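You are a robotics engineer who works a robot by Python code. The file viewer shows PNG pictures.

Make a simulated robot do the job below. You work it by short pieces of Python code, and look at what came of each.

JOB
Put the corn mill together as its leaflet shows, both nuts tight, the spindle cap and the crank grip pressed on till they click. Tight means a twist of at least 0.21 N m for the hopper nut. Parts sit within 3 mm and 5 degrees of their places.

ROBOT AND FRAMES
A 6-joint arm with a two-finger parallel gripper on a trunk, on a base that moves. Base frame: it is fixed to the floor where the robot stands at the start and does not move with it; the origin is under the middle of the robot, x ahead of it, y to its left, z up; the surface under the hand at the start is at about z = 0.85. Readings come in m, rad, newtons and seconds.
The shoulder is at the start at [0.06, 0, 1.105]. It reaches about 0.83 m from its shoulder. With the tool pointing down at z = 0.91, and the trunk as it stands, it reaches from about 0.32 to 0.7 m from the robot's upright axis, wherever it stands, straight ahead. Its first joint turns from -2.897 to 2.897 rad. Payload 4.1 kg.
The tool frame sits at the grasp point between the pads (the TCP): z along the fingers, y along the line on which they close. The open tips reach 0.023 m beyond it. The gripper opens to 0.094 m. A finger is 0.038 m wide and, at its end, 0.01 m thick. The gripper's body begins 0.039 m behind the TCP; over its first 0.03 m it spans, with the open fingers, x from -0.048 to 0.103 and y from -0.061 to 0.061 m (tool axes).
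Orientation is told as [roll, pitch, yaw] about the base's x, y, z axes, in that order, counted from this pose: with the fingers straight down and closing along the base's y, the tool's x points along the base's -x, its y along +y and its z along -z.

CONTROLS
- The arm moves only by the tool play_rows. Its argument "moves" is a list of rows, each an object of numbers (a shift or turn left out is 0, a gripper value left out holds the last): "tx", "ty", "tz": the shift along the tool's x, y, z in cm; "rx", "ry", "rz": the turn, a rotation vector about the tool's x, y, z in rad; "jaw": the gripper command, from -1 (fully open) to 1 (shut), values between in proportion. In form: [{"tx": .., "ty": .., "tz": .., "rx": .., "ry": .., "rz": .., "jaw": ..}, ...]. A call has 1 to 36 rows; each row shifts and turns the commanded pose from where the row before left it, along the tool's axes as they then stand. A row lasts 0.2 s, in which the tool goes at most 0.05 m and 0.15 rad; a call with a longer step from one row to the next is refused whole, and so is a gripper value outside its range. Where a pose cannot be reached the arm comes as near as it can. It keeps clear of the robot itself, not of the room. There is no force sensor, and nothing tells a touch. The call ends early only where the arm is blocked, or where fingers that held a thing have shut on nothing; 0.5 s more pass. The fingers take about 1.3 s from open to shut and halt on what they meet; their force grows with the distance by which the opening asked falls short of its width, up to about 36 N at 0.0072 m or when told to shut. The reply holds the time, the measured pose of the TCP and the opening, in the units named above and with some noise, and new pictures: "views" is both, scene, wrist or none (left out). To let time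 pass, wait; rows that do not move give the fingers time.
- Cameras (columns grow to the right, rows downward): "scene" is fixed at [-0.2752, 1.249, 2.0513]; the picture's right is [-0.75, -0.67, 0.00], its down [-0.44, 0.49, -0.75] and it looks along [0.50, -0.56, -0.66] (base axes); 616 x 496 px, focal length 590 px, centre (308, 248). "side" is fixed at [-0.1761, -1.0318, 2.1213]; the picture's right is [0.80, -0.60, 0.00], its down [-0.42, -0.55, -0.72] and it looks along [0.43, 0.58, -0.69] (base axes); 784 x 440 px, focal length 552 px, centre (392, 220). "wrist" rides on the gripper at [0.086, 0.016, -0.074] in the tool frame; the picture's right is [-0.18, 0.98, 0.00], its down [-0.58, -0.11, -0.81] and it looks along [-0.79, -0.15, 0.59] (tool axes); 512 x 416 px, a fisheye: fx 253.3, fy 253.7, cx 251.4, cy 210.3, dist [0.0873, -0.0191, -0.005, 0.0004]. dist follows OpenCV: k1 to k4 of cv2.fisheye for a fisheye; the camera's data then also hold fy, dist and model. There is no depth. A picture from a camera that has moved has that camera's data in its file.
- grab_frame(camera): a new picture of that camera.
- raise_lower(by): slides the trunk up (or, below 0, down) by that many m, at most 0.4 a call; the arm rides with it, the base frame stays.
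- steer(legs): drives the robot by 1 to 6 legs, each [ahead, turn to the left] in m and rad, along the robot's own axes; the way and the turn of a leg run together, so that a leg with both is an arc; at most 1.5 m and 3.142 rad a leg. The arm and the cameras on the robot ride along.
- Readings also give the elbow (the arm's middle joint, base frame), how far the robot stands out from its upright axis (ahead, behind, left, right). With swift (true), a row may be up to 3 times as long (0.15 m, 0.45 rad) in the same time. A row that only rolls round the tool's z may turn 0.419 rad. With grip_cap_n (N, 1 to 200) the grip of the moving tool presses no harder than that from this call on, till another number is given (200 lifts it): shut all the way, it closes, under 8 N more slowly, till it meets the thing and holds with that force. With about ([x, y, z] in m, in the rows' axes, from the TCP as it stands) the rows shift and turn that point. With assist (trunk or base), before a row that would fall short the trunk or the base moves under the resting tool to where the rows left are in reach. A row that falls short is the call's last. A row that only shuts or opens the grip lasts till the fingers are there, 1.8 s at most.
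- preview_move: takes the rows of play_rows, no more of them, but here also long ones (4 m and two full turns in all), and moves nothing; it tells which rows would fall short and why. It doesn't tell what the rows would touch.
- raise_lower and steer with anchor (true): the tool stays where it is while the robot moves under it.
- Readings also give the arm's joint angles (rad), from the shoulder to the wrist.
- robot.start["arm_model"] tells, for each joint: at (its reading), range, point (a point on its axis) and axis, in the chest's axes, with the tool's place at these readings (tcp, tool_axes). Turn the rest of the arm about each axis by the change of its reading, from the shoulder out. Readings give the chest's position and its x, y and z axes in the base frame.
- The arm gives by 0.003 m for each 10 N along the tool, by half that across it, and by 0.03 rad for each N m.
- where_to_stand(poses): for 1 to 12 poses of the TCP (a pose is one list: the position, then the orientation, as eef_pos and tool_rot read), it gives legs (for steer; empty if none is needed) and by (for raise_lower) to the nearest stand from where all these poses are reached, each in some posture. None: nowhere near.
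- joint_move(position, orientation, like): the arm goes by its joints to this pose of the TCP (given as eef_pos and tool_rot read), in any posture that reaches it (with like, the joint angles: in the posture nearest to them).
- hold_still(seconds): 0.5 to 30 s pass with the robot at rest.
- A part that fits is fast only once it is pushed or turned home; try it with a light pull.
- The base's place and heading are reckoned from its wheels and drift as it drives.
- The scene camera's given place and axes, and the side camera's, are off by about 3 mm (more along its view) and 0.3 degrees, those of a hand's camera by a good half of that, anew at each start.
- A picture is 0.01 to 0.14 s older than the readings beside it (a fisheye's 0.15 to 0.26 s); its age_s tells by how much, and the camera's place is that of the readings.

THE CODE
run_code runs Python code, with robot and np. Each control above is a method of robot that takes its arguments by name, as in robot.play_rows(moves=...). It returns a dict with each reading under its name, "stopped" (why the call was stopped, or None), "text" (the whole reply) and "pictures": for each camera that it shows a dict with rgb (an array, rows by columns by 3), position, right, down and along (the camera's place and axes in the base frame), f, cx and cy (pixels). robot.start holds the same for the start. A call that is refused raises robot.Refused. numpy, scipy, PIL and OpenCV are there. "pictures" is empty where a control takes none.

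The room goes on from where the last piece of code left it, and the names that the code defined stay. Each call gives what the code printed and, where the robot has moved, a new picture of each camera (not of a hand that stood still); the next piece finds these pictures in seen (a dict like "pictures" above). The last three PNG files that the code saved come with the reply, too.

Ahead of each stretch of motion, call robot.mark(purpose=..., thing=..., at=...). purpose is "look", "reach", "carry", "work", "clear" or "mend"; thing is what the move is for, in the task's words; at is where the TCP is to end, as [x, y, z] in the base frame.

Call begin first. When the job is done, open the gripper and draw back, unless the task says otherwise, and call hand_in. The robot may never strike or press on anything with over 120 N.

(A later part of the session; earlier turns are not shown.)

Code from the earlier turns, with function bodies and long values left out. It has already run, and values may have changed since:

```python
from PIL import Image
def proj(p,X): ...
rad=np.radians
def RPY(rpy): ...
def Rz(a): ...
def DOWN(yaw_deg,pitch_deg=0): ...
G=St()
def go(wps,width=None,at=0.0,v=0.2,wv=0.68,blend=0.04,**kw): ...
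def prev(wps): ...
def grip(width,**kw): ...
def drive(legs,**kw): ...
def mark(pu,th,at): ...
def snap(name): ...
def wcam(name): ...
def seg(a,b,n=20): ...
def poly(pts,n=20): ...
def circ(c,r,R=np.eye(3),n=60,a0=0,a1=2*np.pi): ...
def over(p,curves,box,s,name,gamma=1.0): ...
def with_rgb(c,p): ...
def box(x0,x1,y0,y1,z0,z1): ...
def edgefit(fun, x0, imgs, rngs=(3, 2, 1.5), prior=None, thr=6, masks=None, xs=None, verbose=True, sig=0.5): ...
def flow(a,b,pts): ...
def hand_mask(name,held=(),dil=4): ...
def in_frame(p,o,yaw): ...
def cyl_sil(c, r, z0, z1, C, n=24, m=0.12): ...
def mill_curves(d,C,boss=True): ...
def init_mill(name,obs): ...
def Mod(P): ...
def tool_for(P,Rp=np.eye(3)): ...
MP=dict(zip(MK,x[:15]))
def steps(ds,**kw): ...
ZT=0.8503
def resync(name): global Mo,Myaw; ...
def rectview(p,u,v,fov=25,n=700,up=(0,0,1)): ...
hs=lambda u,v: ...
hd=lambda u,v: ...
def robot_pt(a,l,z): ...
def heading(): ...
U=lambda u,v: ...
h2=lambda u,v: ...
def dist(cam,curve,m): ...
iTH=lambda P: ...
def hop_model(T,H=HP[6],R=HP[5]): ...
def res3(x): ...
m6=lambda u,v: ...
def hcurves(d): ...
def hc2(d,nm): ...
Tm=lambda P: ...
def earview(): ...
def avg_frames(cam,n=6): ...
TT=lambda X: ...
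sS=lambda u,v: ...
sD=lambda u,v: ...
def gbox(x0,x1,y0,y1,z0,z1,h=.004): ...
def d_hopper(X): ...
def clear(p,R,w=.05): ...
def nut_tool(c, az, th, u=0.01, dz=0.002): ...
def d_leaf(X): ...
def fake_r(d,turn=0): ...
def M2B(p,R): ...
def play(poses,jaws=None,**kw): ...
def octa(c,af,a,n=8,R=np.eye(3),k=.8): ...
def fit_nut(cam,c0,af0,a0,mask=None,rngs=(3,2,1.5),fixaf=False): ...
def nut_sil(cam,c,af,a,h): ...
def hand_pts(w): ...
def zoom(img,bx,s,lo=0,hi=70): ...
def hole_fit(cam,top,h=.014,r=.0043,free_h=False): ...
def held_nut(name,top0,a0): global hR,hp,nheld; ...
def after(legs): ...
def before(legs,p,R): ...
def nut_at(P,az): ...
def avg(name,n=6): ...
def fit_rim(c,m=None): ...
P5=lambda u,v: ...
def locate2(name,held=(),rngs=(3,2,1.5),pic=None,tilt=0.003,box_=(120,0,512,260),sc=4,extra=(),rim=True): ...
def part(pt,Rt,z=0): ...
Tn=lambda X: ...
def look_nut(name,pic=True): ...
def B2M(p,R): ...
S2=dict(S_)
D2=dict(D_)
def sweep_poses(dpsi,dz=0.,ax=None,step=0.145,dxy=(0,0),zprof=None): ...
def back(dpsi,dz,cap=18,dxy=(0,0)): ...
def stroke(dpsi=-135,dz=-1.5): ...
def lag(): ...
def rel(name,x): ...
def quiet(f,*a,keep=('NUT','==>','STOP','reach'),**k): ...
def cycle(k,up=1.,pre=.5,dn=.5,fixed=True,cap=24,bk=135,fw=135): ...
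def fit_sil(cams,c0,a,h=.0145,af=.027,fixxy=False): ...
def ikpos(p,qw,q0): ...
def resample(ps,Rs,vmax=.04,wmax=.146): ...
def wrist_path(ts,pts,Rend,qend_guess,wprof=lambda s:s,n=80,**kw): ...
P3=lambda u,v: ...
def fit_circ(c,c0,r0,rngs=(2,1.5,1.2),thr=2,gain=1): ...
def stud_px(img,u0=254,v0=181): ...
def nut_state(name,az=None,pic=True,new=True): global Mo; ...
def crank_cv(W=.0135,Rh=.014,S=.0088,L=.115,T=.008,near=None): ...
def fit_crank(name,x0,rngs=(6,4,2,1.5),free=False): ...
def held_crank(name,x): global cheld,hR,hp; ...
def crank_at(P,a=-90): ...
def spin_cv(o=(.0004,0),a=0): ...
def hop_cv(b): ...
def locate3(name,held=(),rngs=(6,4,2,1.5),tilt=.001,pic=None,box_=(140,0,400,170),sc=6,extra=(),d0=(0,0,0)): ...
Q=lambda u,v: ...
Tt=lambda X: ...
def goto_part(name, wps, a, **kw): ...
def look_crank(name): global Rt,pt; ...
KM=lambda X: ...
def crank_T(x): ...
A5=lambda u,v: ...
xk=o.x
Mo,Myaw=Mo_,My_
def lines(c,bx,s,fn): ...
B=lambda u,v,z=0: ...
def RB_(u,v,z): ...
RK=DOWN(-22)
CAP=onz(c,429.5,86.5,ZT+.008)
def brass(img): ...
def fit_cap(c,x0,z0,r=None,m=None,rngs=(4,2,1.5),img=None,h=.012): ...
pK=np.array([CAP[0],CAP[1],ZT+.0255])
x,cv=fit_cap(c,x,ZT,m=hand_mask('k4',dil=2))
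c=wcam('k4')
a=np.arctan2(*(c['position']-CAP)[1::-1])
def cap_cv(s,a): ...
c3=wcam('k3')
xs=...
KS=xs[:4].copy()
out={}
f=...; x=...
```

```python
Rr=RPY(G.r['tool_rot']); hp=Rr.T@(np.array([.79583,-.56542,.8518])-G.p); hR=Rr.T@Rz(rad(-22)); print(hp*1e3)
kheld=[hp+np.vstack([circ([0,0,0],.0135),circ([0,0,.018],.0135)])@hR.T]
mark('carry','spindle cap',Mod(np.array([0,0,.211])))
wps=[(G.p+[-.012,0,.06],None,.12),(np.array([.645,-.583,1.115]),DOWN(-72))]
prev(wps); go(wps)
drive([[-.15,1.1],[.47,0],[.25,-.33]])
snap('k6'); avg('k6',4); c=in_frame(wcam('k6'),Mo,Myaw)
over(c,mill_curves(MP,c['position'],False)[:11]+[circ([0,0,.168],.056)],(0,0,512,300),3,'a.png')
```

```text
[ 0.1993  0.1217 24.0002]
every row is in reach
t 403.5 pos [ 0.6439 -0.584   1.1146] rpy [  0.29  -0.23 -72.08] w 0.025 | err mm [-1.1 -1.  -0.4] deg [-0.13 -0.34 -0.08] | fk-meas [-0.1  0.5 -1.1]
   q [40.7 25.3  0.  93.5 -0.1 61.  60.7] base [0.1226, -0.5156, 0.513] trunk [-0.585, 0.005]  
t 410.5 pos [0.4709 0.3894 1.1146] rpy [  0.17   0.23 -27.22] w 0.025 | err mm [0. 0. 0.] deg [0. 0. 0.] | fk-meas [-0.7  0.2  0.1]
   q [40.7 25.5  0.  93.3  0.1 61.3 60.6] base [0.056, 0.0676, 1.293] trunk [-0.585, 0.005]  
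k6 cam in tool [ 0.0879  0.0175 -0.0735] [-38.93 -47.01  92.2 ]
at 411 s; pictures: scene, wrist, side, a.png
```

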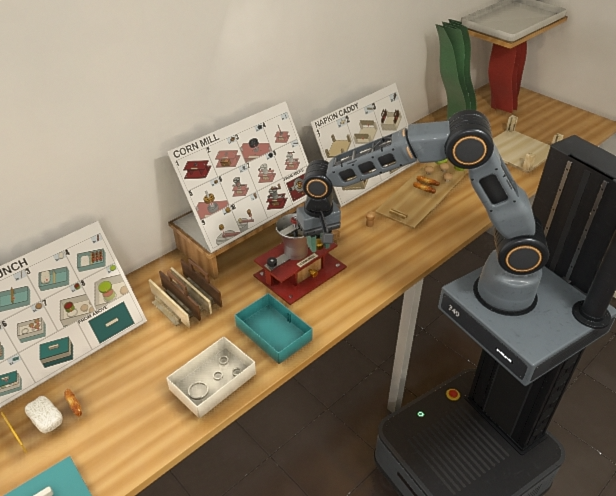

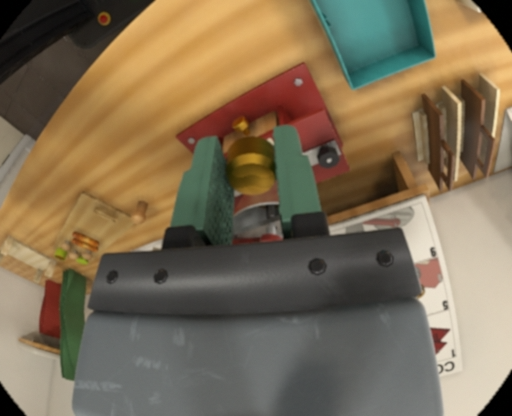

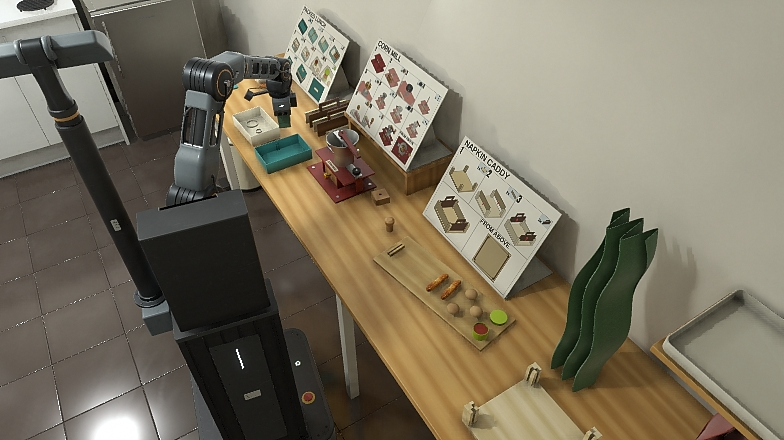

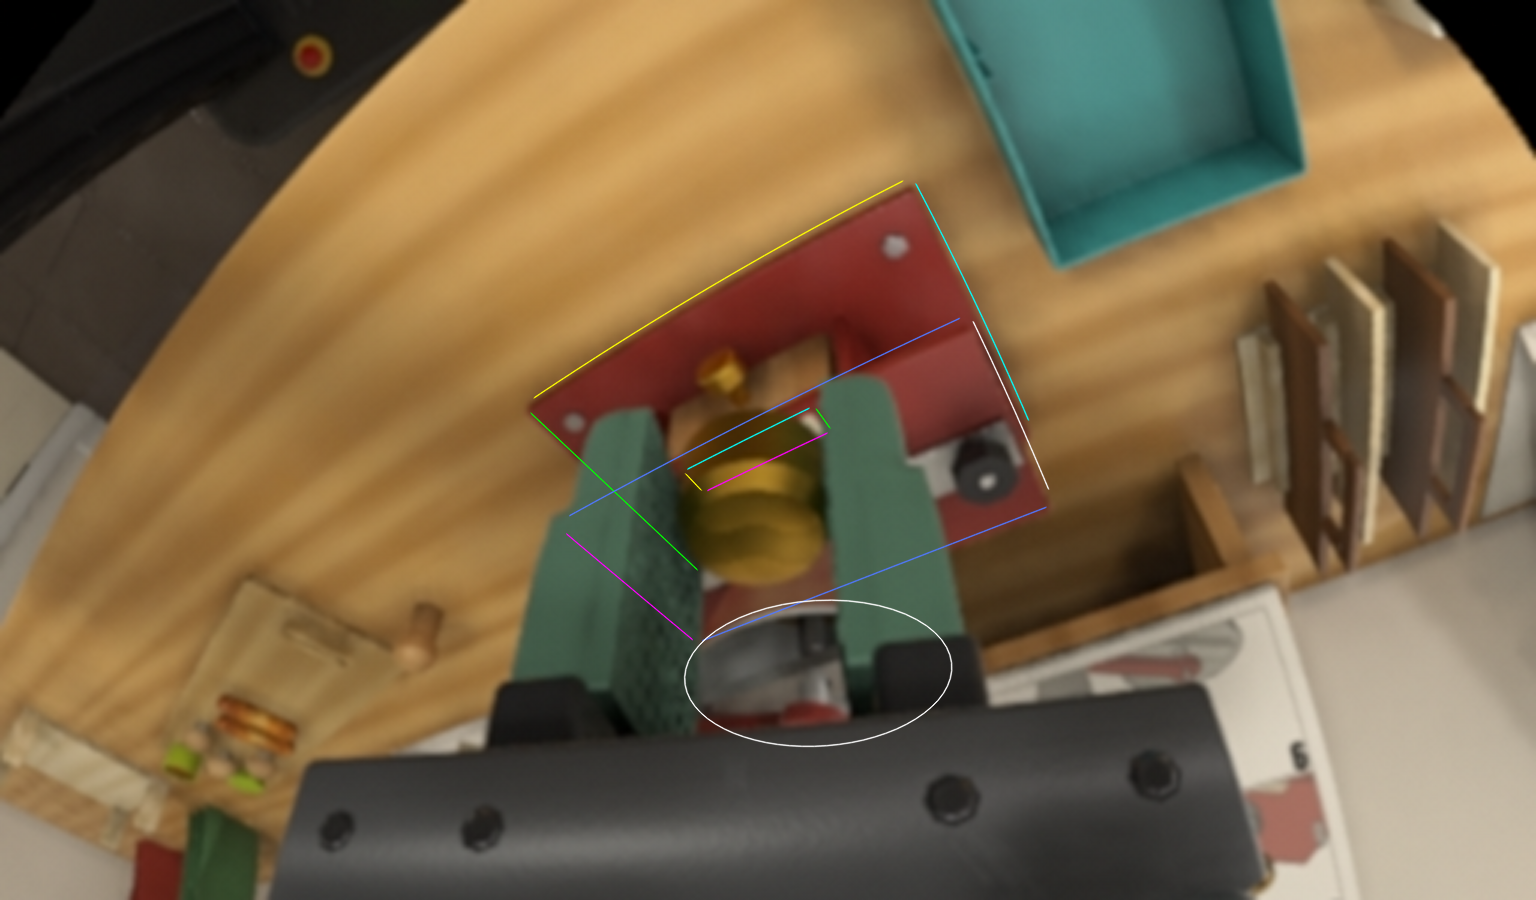

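```python
Q3=lambda u,v:(u/3,v/3)
Mo,Myaw=init_mill('k6',[([-.1,.115,.003],Q3(912,188)),([-.1,-.115,.003],Q3(528,408)),([.06,.112,.0675],Q3(1050,510)),([0,.0923,.091],Q3(987,482))])
NUTS=[np.vstack([circ([0,s*.092,z],.016) for z in (.073,.092)]) for s in (1,-1)]
pt,Rt=locate2('k6',kheld,rngs=(2.5,1.5),tilt=.002,extra=NUTS); resync('k6')
KA=-80
def cap_at(P,a=KA): return M2B(*tool_for(P,Rz(rad(a))))
wps=[cap_at([-.01,.005,.235]),(*cap_at([.0004,0,.222]),.08)]
prev(wps); go(wps)
CRK=[crank_T(xk)(X) for X in (np.vstack([circ([0,0,0],.0145),circ([0,0,.0086],.0145)]),box(0,.117,-.008,.008,0,.0086))]
snap('k7'); avg('k7',6); pt,Rt=locate3('k7',kheld,extra=CRK,pic='a.png',box_=(130,0,390,215),sc=5.5,rngs=(7,5,3,2,1.5)); part(pt,Rt); c=G.V['k7']['mcam']
over(c,[circ([.0004,-.0003,.1988],.002)]+[Tn(X) for X in cap_cv(KS,np.pi-.185)[:4]]+[crank_T(xk)(X) for X in crank_cv(.0151,.0142,.0088)],(205,75,300,200),9,'b.png',gamma=.7)
```

```text
init [0.634  0.2959 0.8492] -5.831851796309624 [ 0.2  0.1 -0.1  0.3 -0.1  0.2  0.  -0.4]
n [100] rms 0.18
k6 tool in mill [-169.22   76.04  263.48] [ -0.02   0.37 -21.45] | seen-cmd [ 2.5  -0.44 -1.96] [-0.13  0.2  -0.07]
mill [0.6316 0.2967 0.8511] -5.7662646598884395
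every row is in reach
t 413.1 pos [0.6327 0.2982 1.0959] rpy [  0.06  -0.34 -85.89] w 0.025 | err mm [ 0.8  1.7 -1.2] deg [-0.4  -0.09 -0.  ] | fk-meas [-0.4 -0.9 -0.2]
   q [ 57.   47.5   0.   59.7  -0.4  72.8 103.1] base [0.0559, 0.0673, 1.293] trunk [-0.585, 0.005]  
k7 cam in tool [ 0.0873  0.0153 -0.0746] [-38.82 -46.79  92.31]
n [116] rms 0.2
k7 tool in mill [  0.62  -1.33 247.71] [  0.05  -0.39 -80.51] | seen-cmd [ 0.3  -1.09  1.71] [-0.43 -0.12 -0.4 ]
part [  0.75  -1.27 223.71] axis tilt deg [-0.12  0.43] yaw -80.4
at 413 s; pictures: scene, wrist, side, a.png, b.png
```

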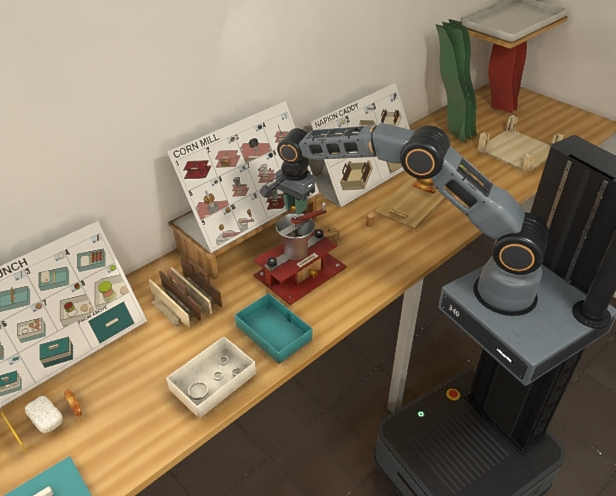

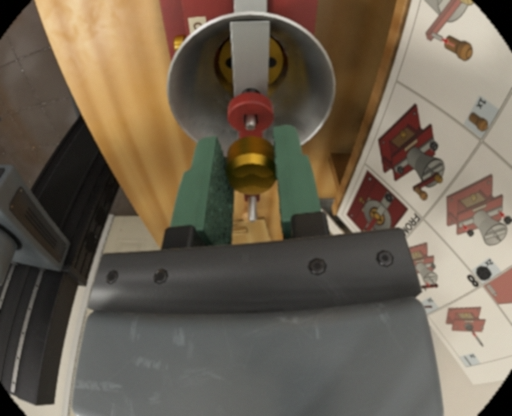

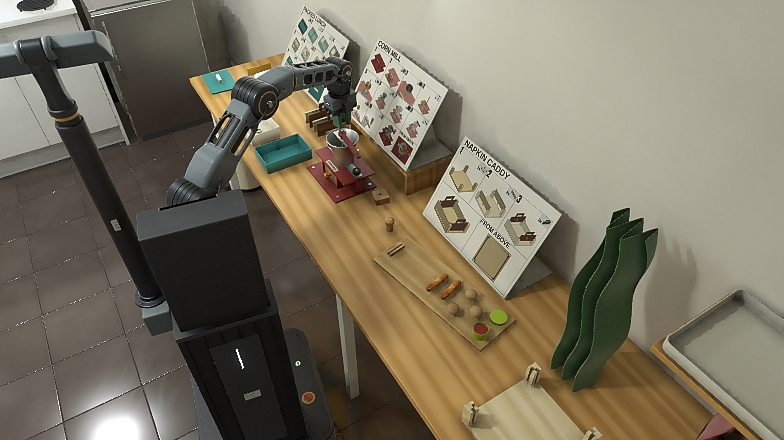

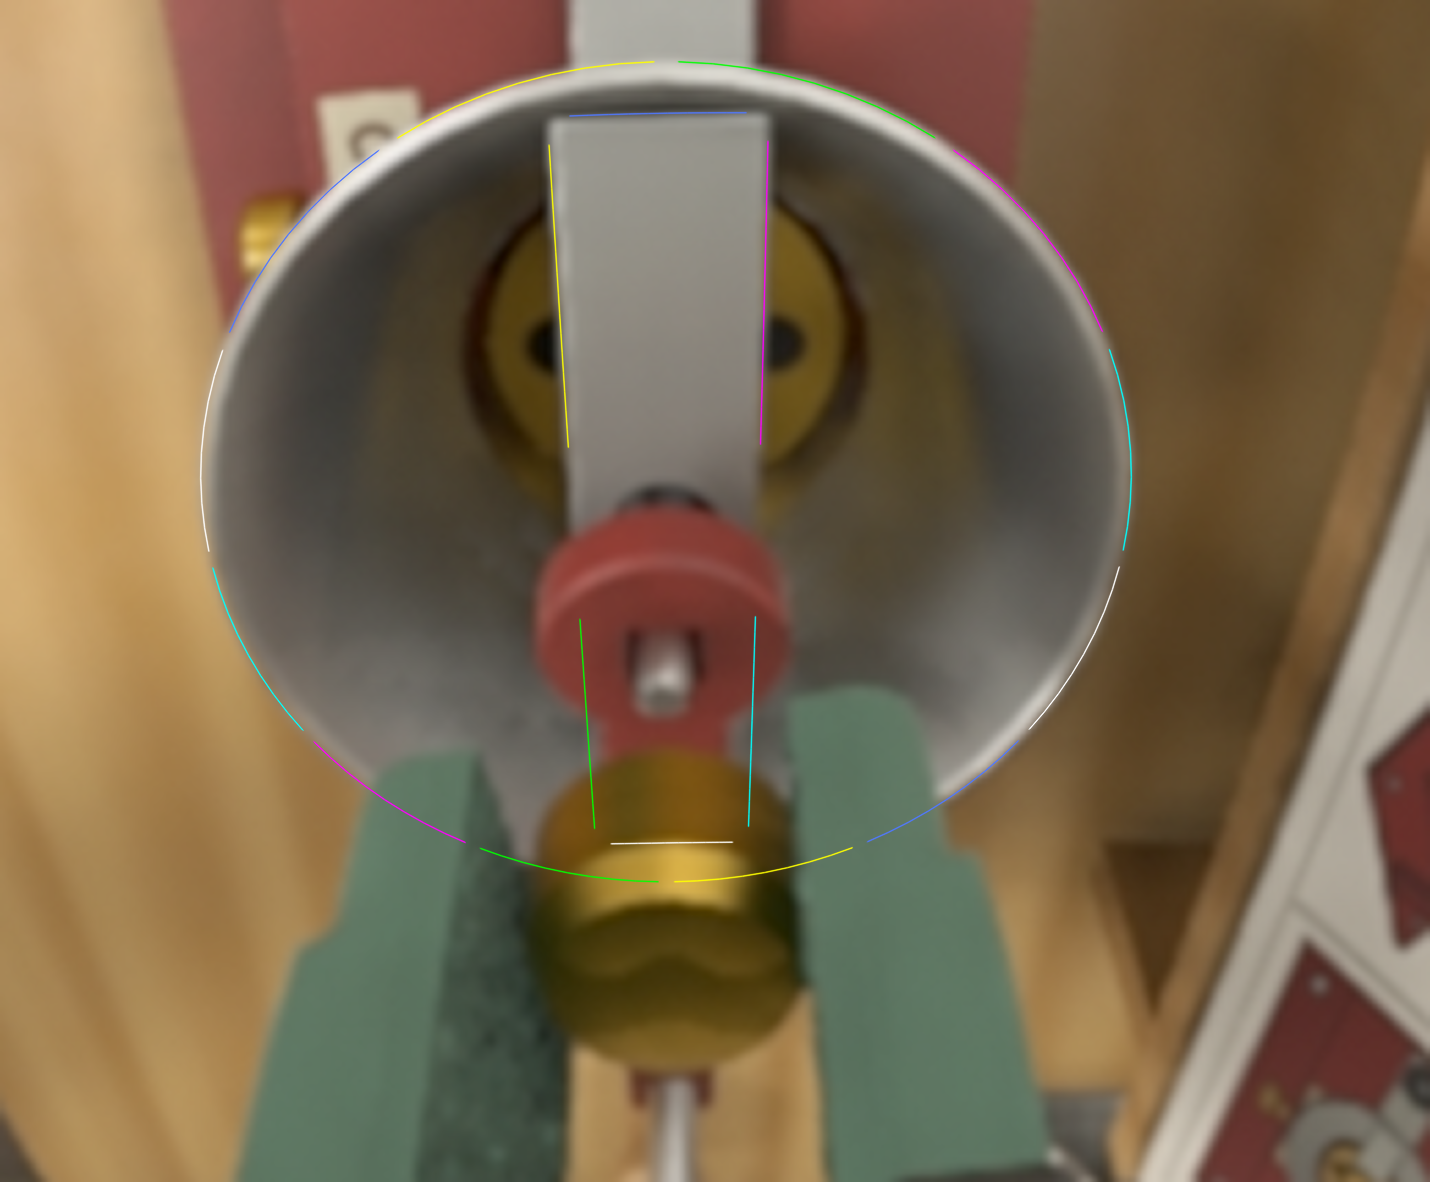

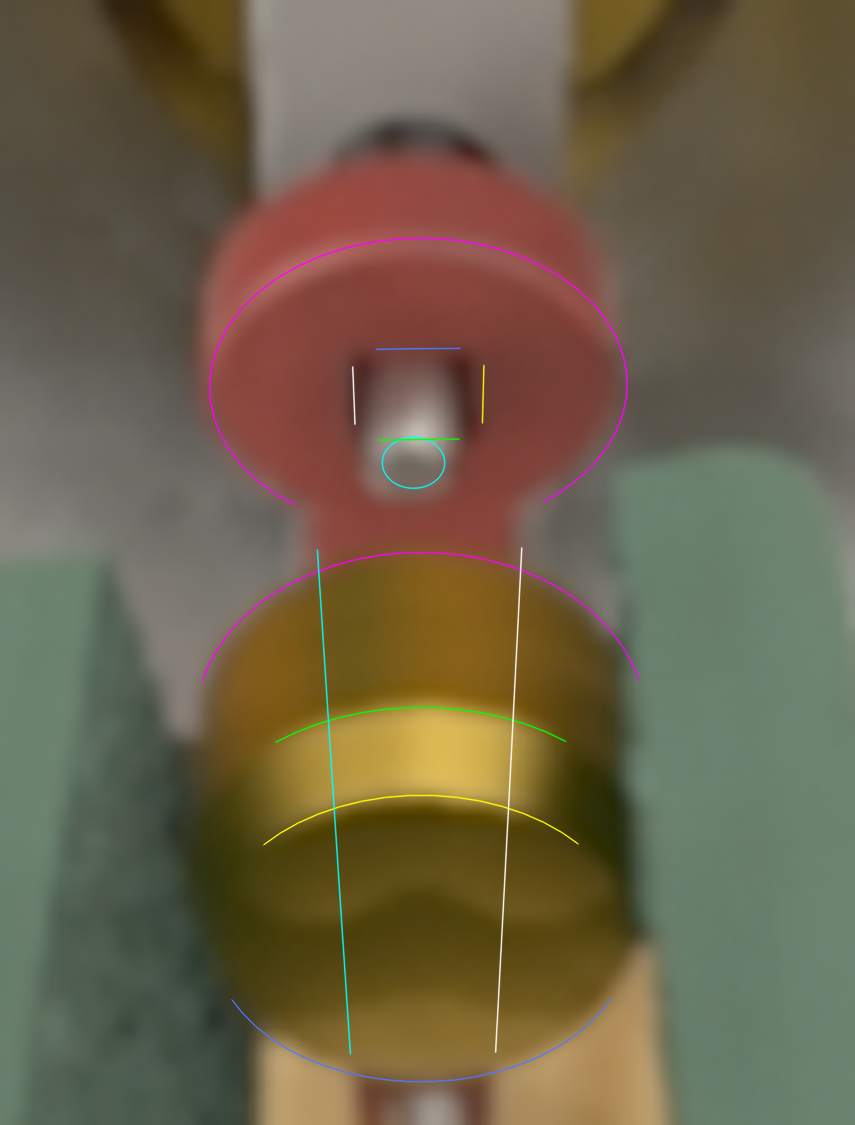

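```python
SP=np.array([.3,-.4])
def look_cap(name,pic='b.png'):
    global pt,Rt
    snap(name); avg(name,6); pt,Rt=locate3(name,kheld,extra=CRK,d0=G.d,rngs=(6,4,2,1.5)); part(pt,Rt); c=G.V[name]['mcam']
    over(c,[Tn(X) for X in cap_cv(KS,np.pi-.185)[:4]]+[KM(circ([0,0,z],.0142,a0=np.pi-1.3,a1=np.pi+1.3)) for z in (-.0006,.008)],(200,100,305,245),8,pic,gamma=.7)
goto_part('k7',[(*SP,210,.05),(*SP,201.3,.03)],KA,blend=.015)
look_cap('k8')
```

```text
t 414.2 pos [0.6314 0.2983 1.0757] rpy [  0.06   0.23 -85.37] w 0.025 | err mm [-0.2  1.1  1. ] deg [-0.26 -0.12  0.12] | fk-meas [ 0.7 -1.1 -1.5]
   q [ 57.2  48.5   0.   61.7   0.2  69.6 102.2] base [0.0559, 0.0673, 1.293] trunk [-0.585, 0.005]  
k8 cam in tool [ 0.0866  0.015  -0.0735] [-38.78 -46.62  92.39]
n [114] rms 0.19
k8 tool in mill [  1.08  -1.25 226.84] [  0.04   0.19 -79.93] | seen-cmd [ 1.16 -1.7   3.25] [-0.3  -0.14 -0.21]
part [  1.16  -0.96 202.84] axis tilt deg [-0.01 -0.13] yaw -79.81
at 414 s; pictures: scene, wrist, side, b.png
```

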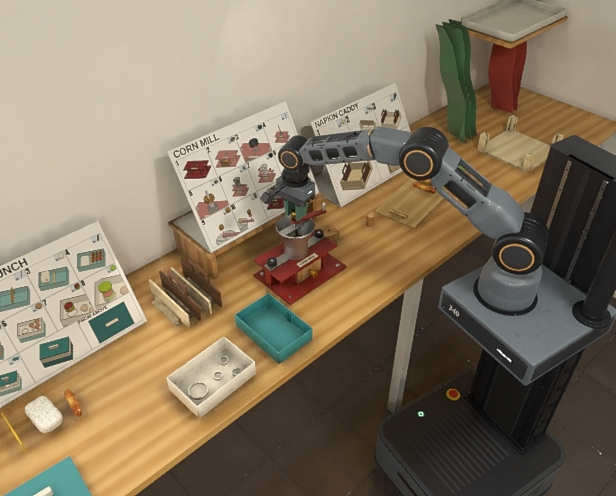

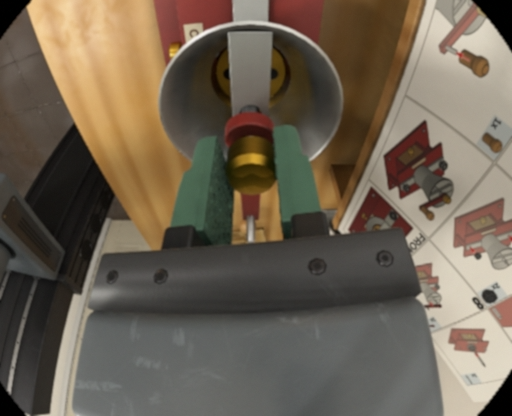

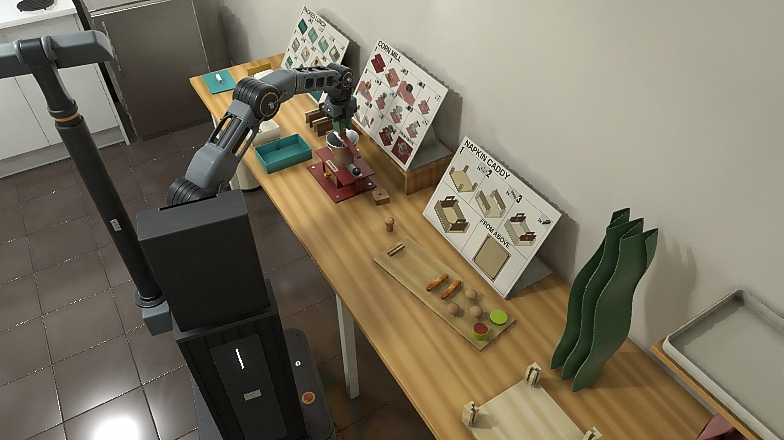

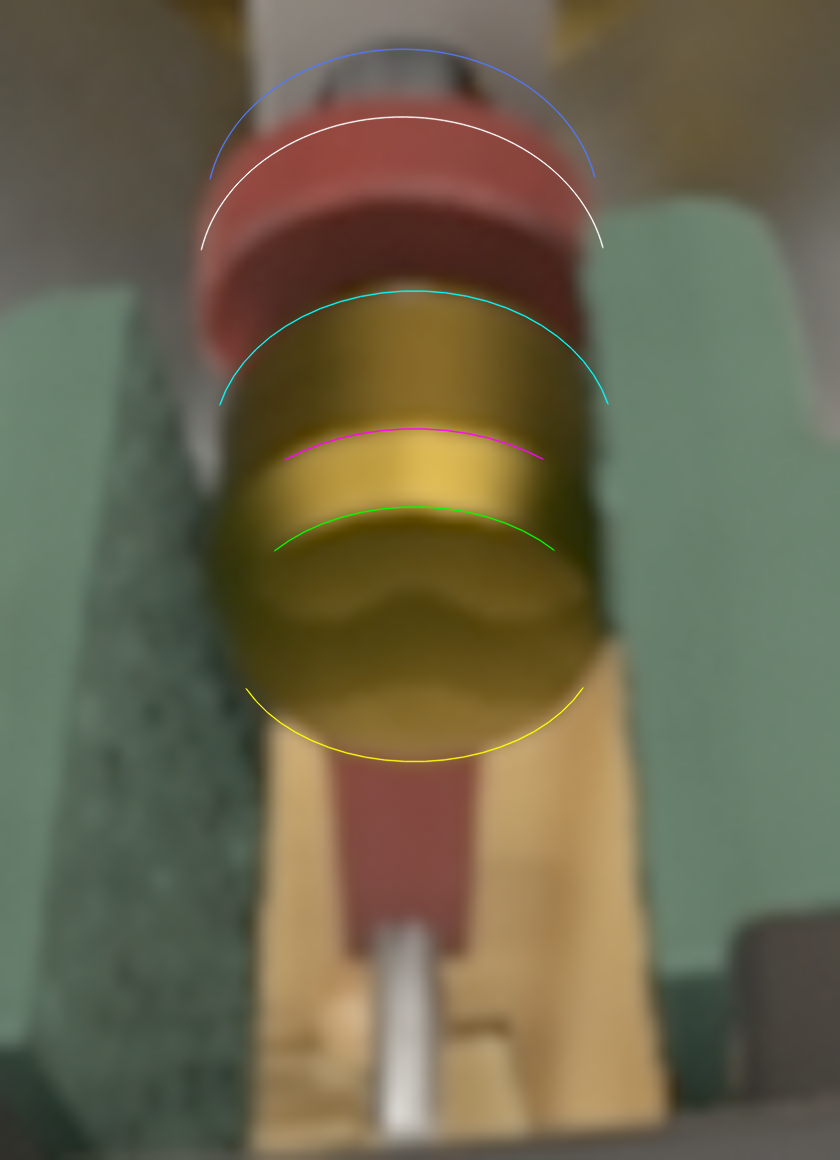

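```python
steps([[-.6,.35,-.5],[-.85,.5,-2],[-.85,.5,-4],[-.85,.5,-6],[-.85,.5,-7.7],[-.85,.5,-8.3],[-.85,.5,-8.3]])
look_cap('k9')
```

```text
t 415.7 pos [0.6302 0.2981 1.0749] rpy [  0.4    0.34 -85.37] w 0.025 | err mm [-0.6  0.3  8.5] deg [-0.12 -0.46  0.11] | fk-meas [-1.1 -1.1  0.3]
   q [ 57.1  48.4   0.   62.2   0.3  68.9 102.3] base [0.0559, 0.0673, 1.293] trunk [-0.585, 0.005]  
k9 cam in tool [ 0.0877  0.016  -0.0738] [-38.8  -46.63  92.37]
n [115] rms 0.2
k9 tool in mill [ -0.04  -0.55 225.57] [  0.4    0.31 -79.95] | seen-cmd [ 0.89 -1.49 10.29] [-0.11 -0.47 -0.24]
part [  0.19  -0.17 201.58] axis tilt deg [-0.35 -0.32] yaw -79.84
at 416 s; pictures: scene, wrist, side, b.png
```

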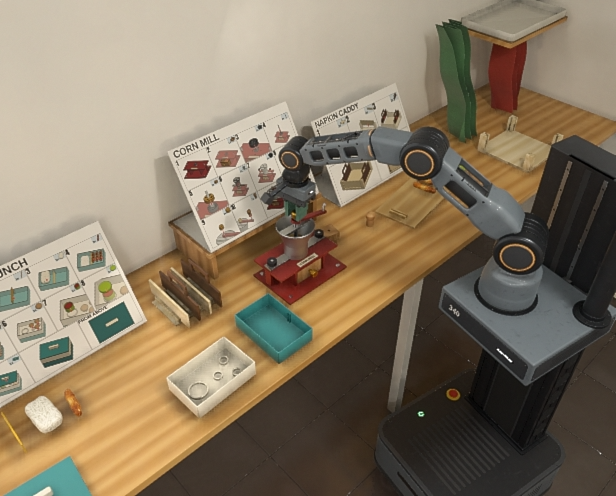

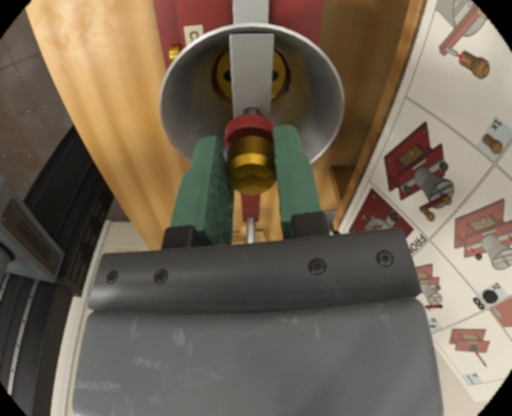

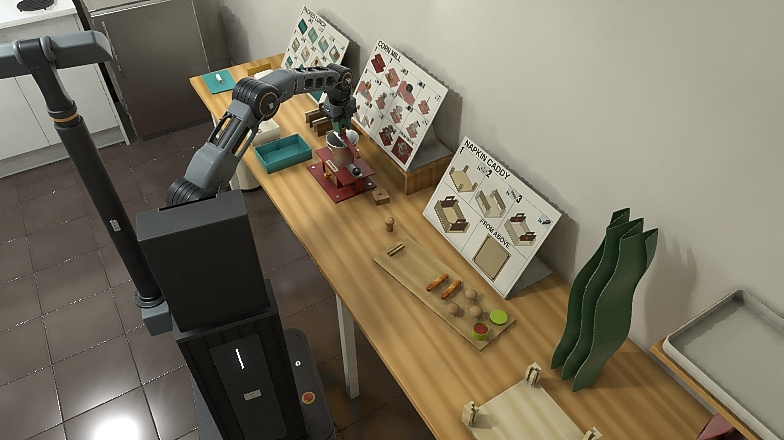

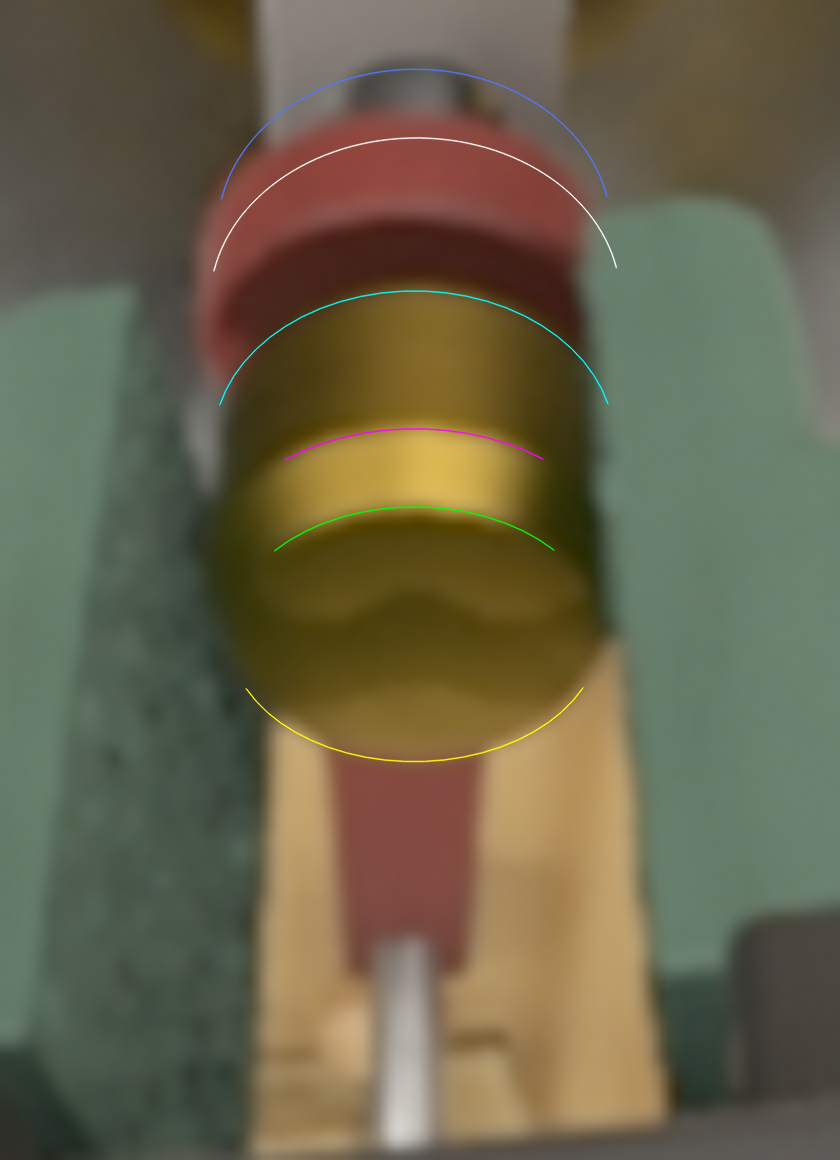

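```python
S2['rgb']=avg_frames('scene'); D2['rgb']=avg_frames('side')
TT=lambda X: pt+X@Rt.T
cv=[Tn(circ([0,0,0],.0128)),Tn(circ([0,0,.0125],.0128)),TT(poly([[-.019,.0225,.0205],[.019,.0225,.0205],[.019,.0225,-.03],[-.019,.0225,-.03]])),TT(poly([[-.019,-.0225,.0205],[.019,-.0225,.0205],[.019,-.0225,-.03],[-.019,-.0225,-.03]])),crank_T(xk)(circ([0,0,.008],.0142)),circ([.0006,0,.167],.0566)]
over(S2,cv,(275,190,320,240),16,'a.png',gamma=.7); over(D2,cv,(322,110,362,155),18,'b.png',gamma=.7)
Image.fromarray(np.hstack([zoom(S2['rgb'],(280,195,315,230),22,0,150),zoom(D2['rgb'],(324,112,359,147),22,0,150)])).save('c.png')
```

```text
at 416 s; pictures: a.png, b.png, c.png
```

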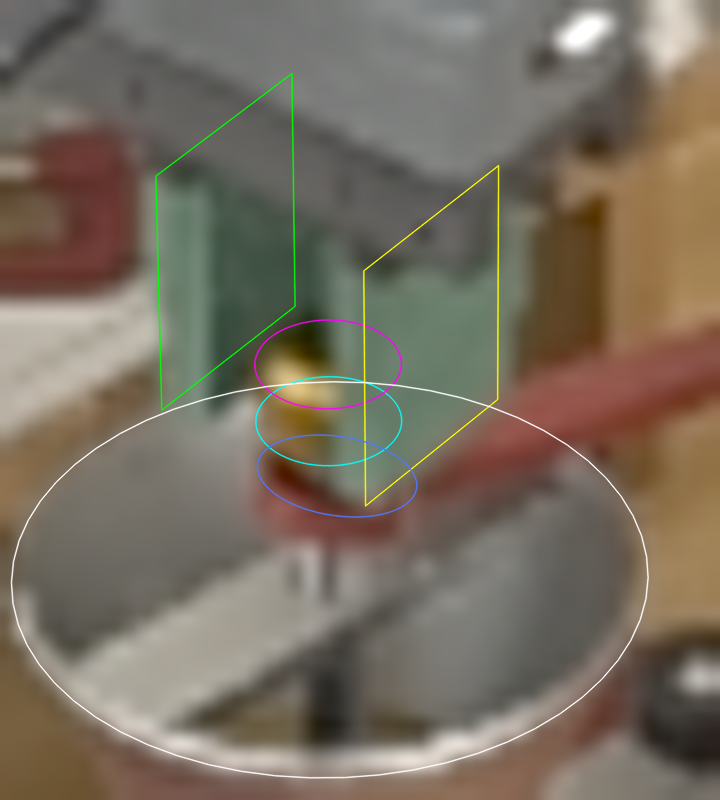

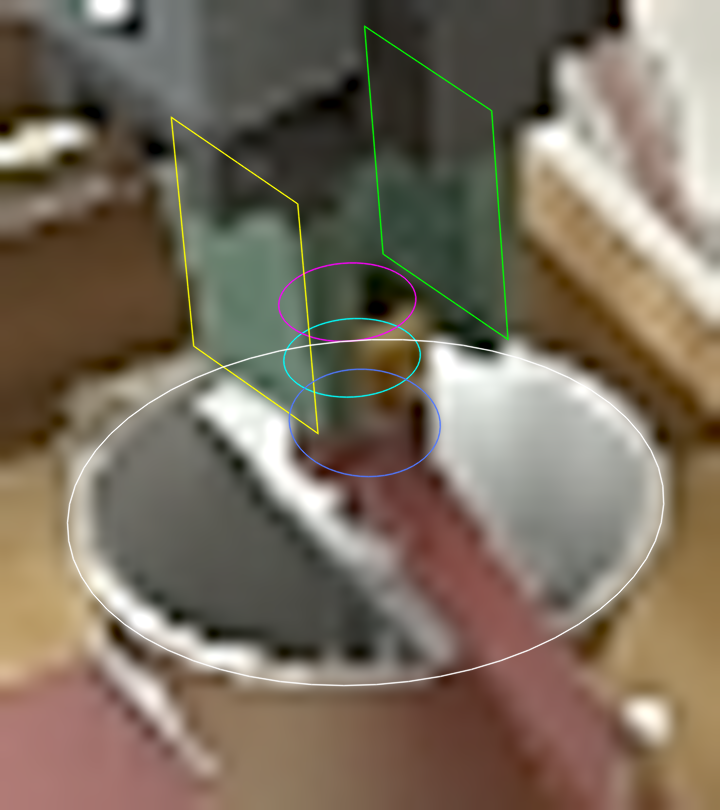

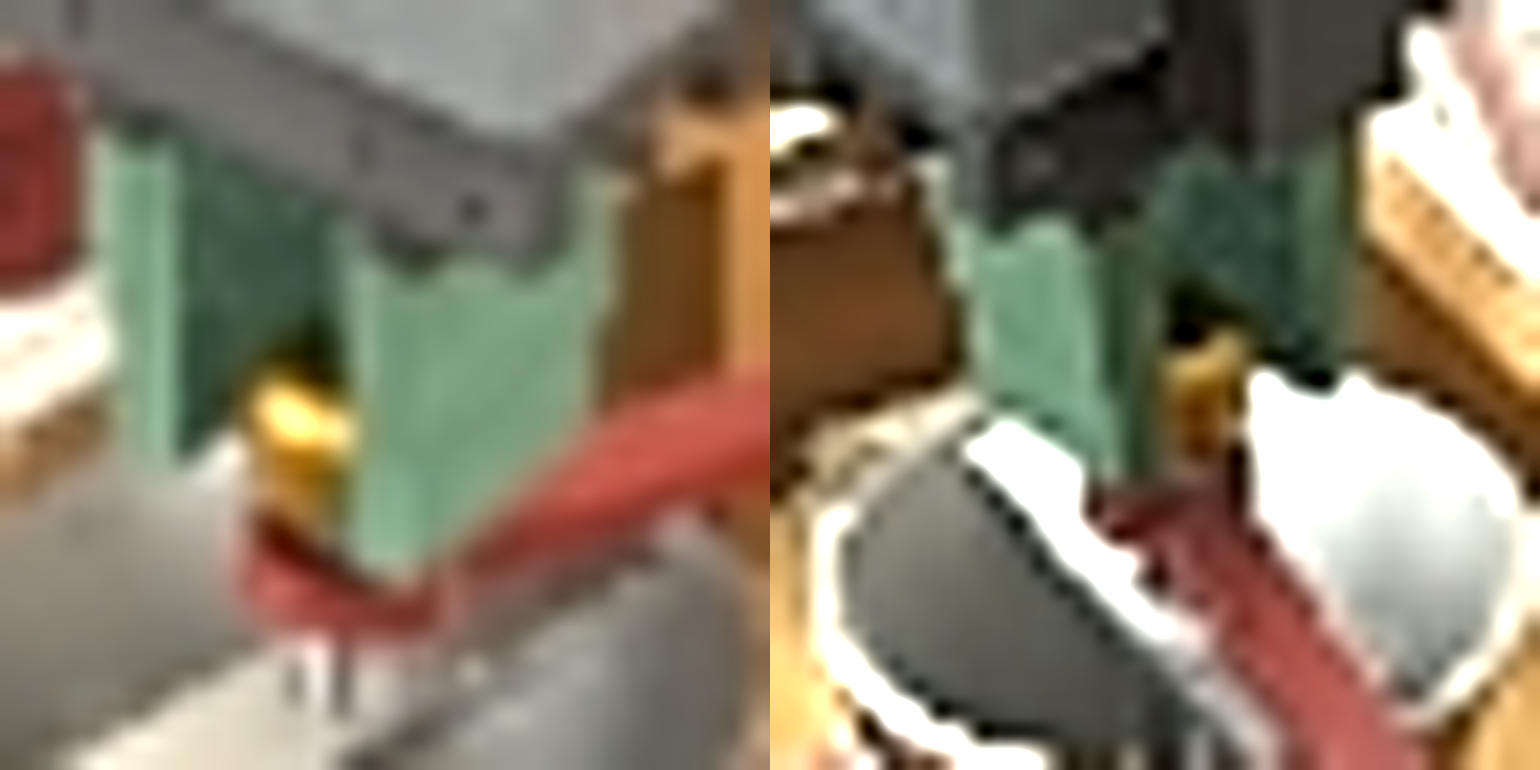

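```python
print(flow('k4','k5',np.array([[457,178],[18,170]],float)))
sc=1+2.8/98; hp=G.HEp+(hp-G.HEp)*sc; KS=KS*sc; print(hp*1e3,KS*1e3)
kheld=[hp+np.vstack([circ([0,0,0],.014),circ([0,0,.0185],.014)])@hR.T]
mark('mend','spindle cap',Mod(np.array([0,0,.2135])))
steps([[0,0,4],[.1,.4,7.6],[.1,1.8,8.2],[.1,2.2,7],[.1,2.2,5],[.1,2.2,3.3],[.1,2.2,2.6],[.1,2.2,2.6]])
G.d=np.array([.9,-1.5,3]); look_cap('k10')
```

```text
[[-0.1291  1.7369]
 [-0.5701  1.6631]]
[-2.2522 -0.332  26.8002] [13.1929 12.8794 11.1961 17.2393]
t 417.4 pos [0.632  0.3006 1.0698] rpy [  0.06   0.23 -85.49] w 0.025 | err mm [0.9 0.6 0.8] deg [-0.26 -0.12  0.  ] | fk-meas [-2.3 -0.4 -0.5]
   q [ 56.9  48.8   0.   62.2   0.2  68.8 102.6] base [0.0559, 0.0673, 1.293] trunk [-0.585, 0.005]  
k10 cam in tool [ 0.0873  0.0134 -0.0736] [-38.81 -46.76  92.31]
n [115] rms 0.19
k10 tool in mill [ -0.26   1.74 220.58] [  0.04   0.19 -79.94] | seen-cmd [ 0.57 -1.41  2.69] [-0.29 -0.13 -0.22]
part [ -0.2   -0.45 193.78] axis tilt deg [-0.01 -0.14] yaw -79.82
at 417 s; pictures: scene, wrist, side, b.png
```

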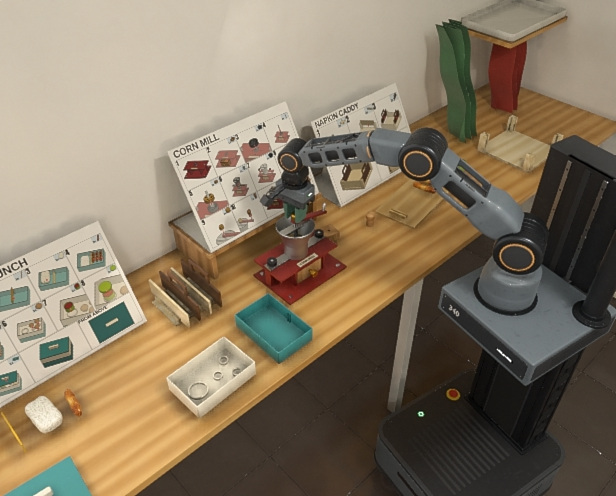

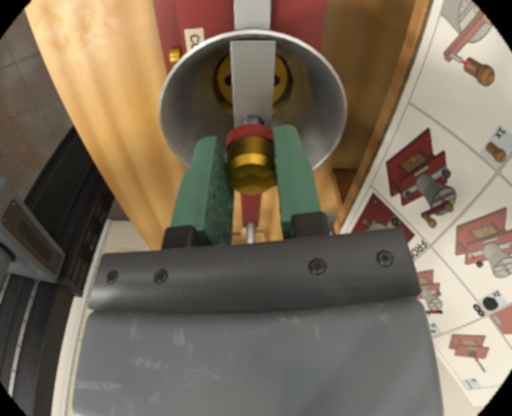

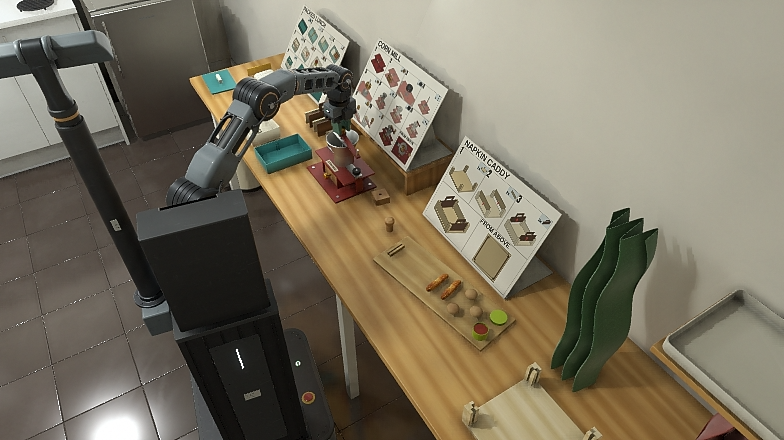

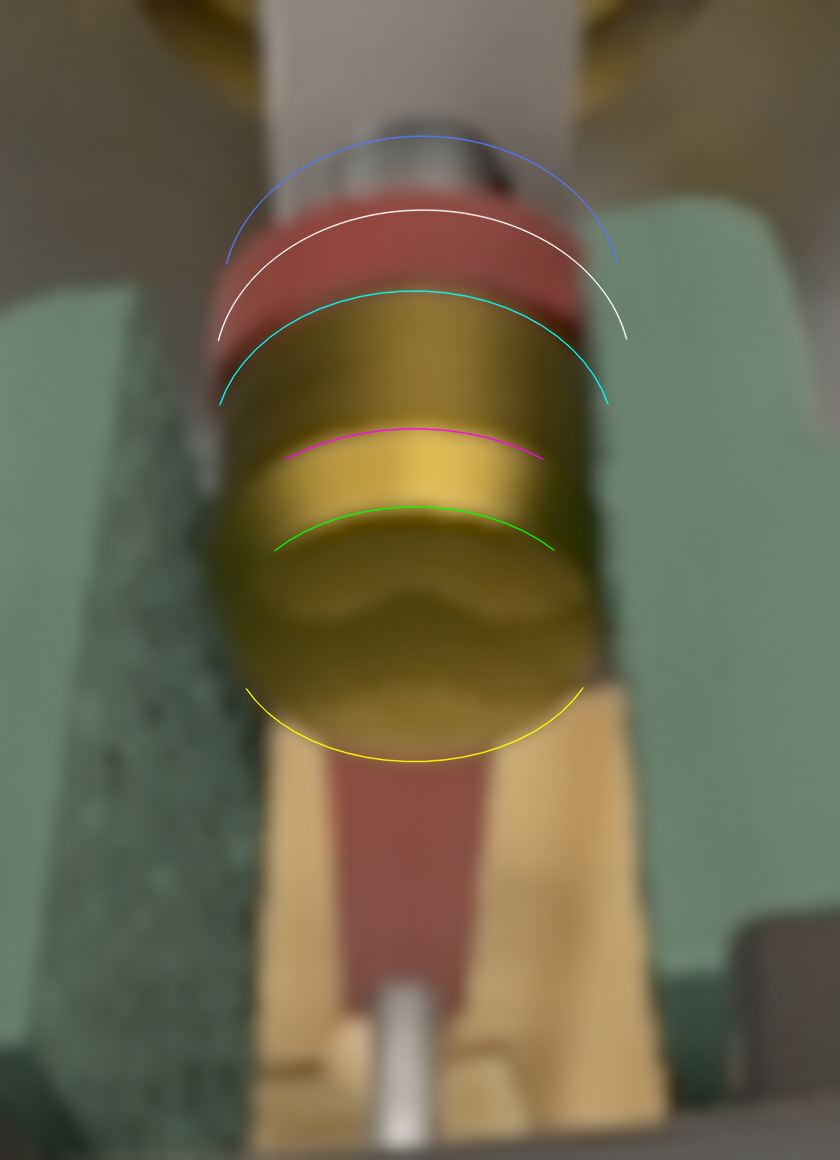

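```python
mark('work','spindle cap',Mod(np.array([0,0.002,.211])))
steps([[.2,0,-1.5],[.3,0,-3.5],[.3,0,-5.5],[.3,0,-7.5],[.3,0,-9.5],[.3,0,-11.5],[.3,0,-13],[.3,0,-13.5],[.3,0,-13.5]])
look_cap('k11')
def crank_pose(pic=True):
    S2['rgb']=avg_frames('scene',4); D2['rgb']=avg_frames('side',4)
    cv=[KM(X) for X in crank_cv(.0151,.0142,.0088)[:2]+[circ([.1085,0,.0312],.003),circ([.1085,0,.008],.0035)]]+[circ([.0006,0,.167],.0566)]
    over(S2,cv,(270,180,345,250),12,'a.png',gamma=.8); over(D2,cv,(320,110,380,175),14,'c.png',gamma=.8)
crank_pose()
```

```text
t 419.3 pos [0.6307 0.3007 1.065 ] rpy [  0.34   0.34 -85.37] w 0.025 | err mm [-0.7  0.8  9.5] deg [-0.13 -0.4   0.11] | fk-meas [ 0.3 -0.7 -1.6]
   q [ 56.9  49.5   0.   62.2   0.3  68.  102.5] base [0.0559, 0.0673, 1.293] trunk [-0.585, 0.005]  
k11 cam in tool [ 0.0864  0.0162 -0.0724] [-38.84 -46.8   92.26]
n [110] rms 0.37
k11 tool in mill [  0.36   4.11 215.14] [  0.33   0.34 -80.1 ] | seen-cmd [ 0.89  0.96 10.75] [-0.09 -0.4  -0.38]
part [  0.54   2.02 188.32] axis tilt deg [-0.28 -0.33] yaw -79.98
at 419 s; pictures: scene, wrist, side, b.png, a.png, c.png
```

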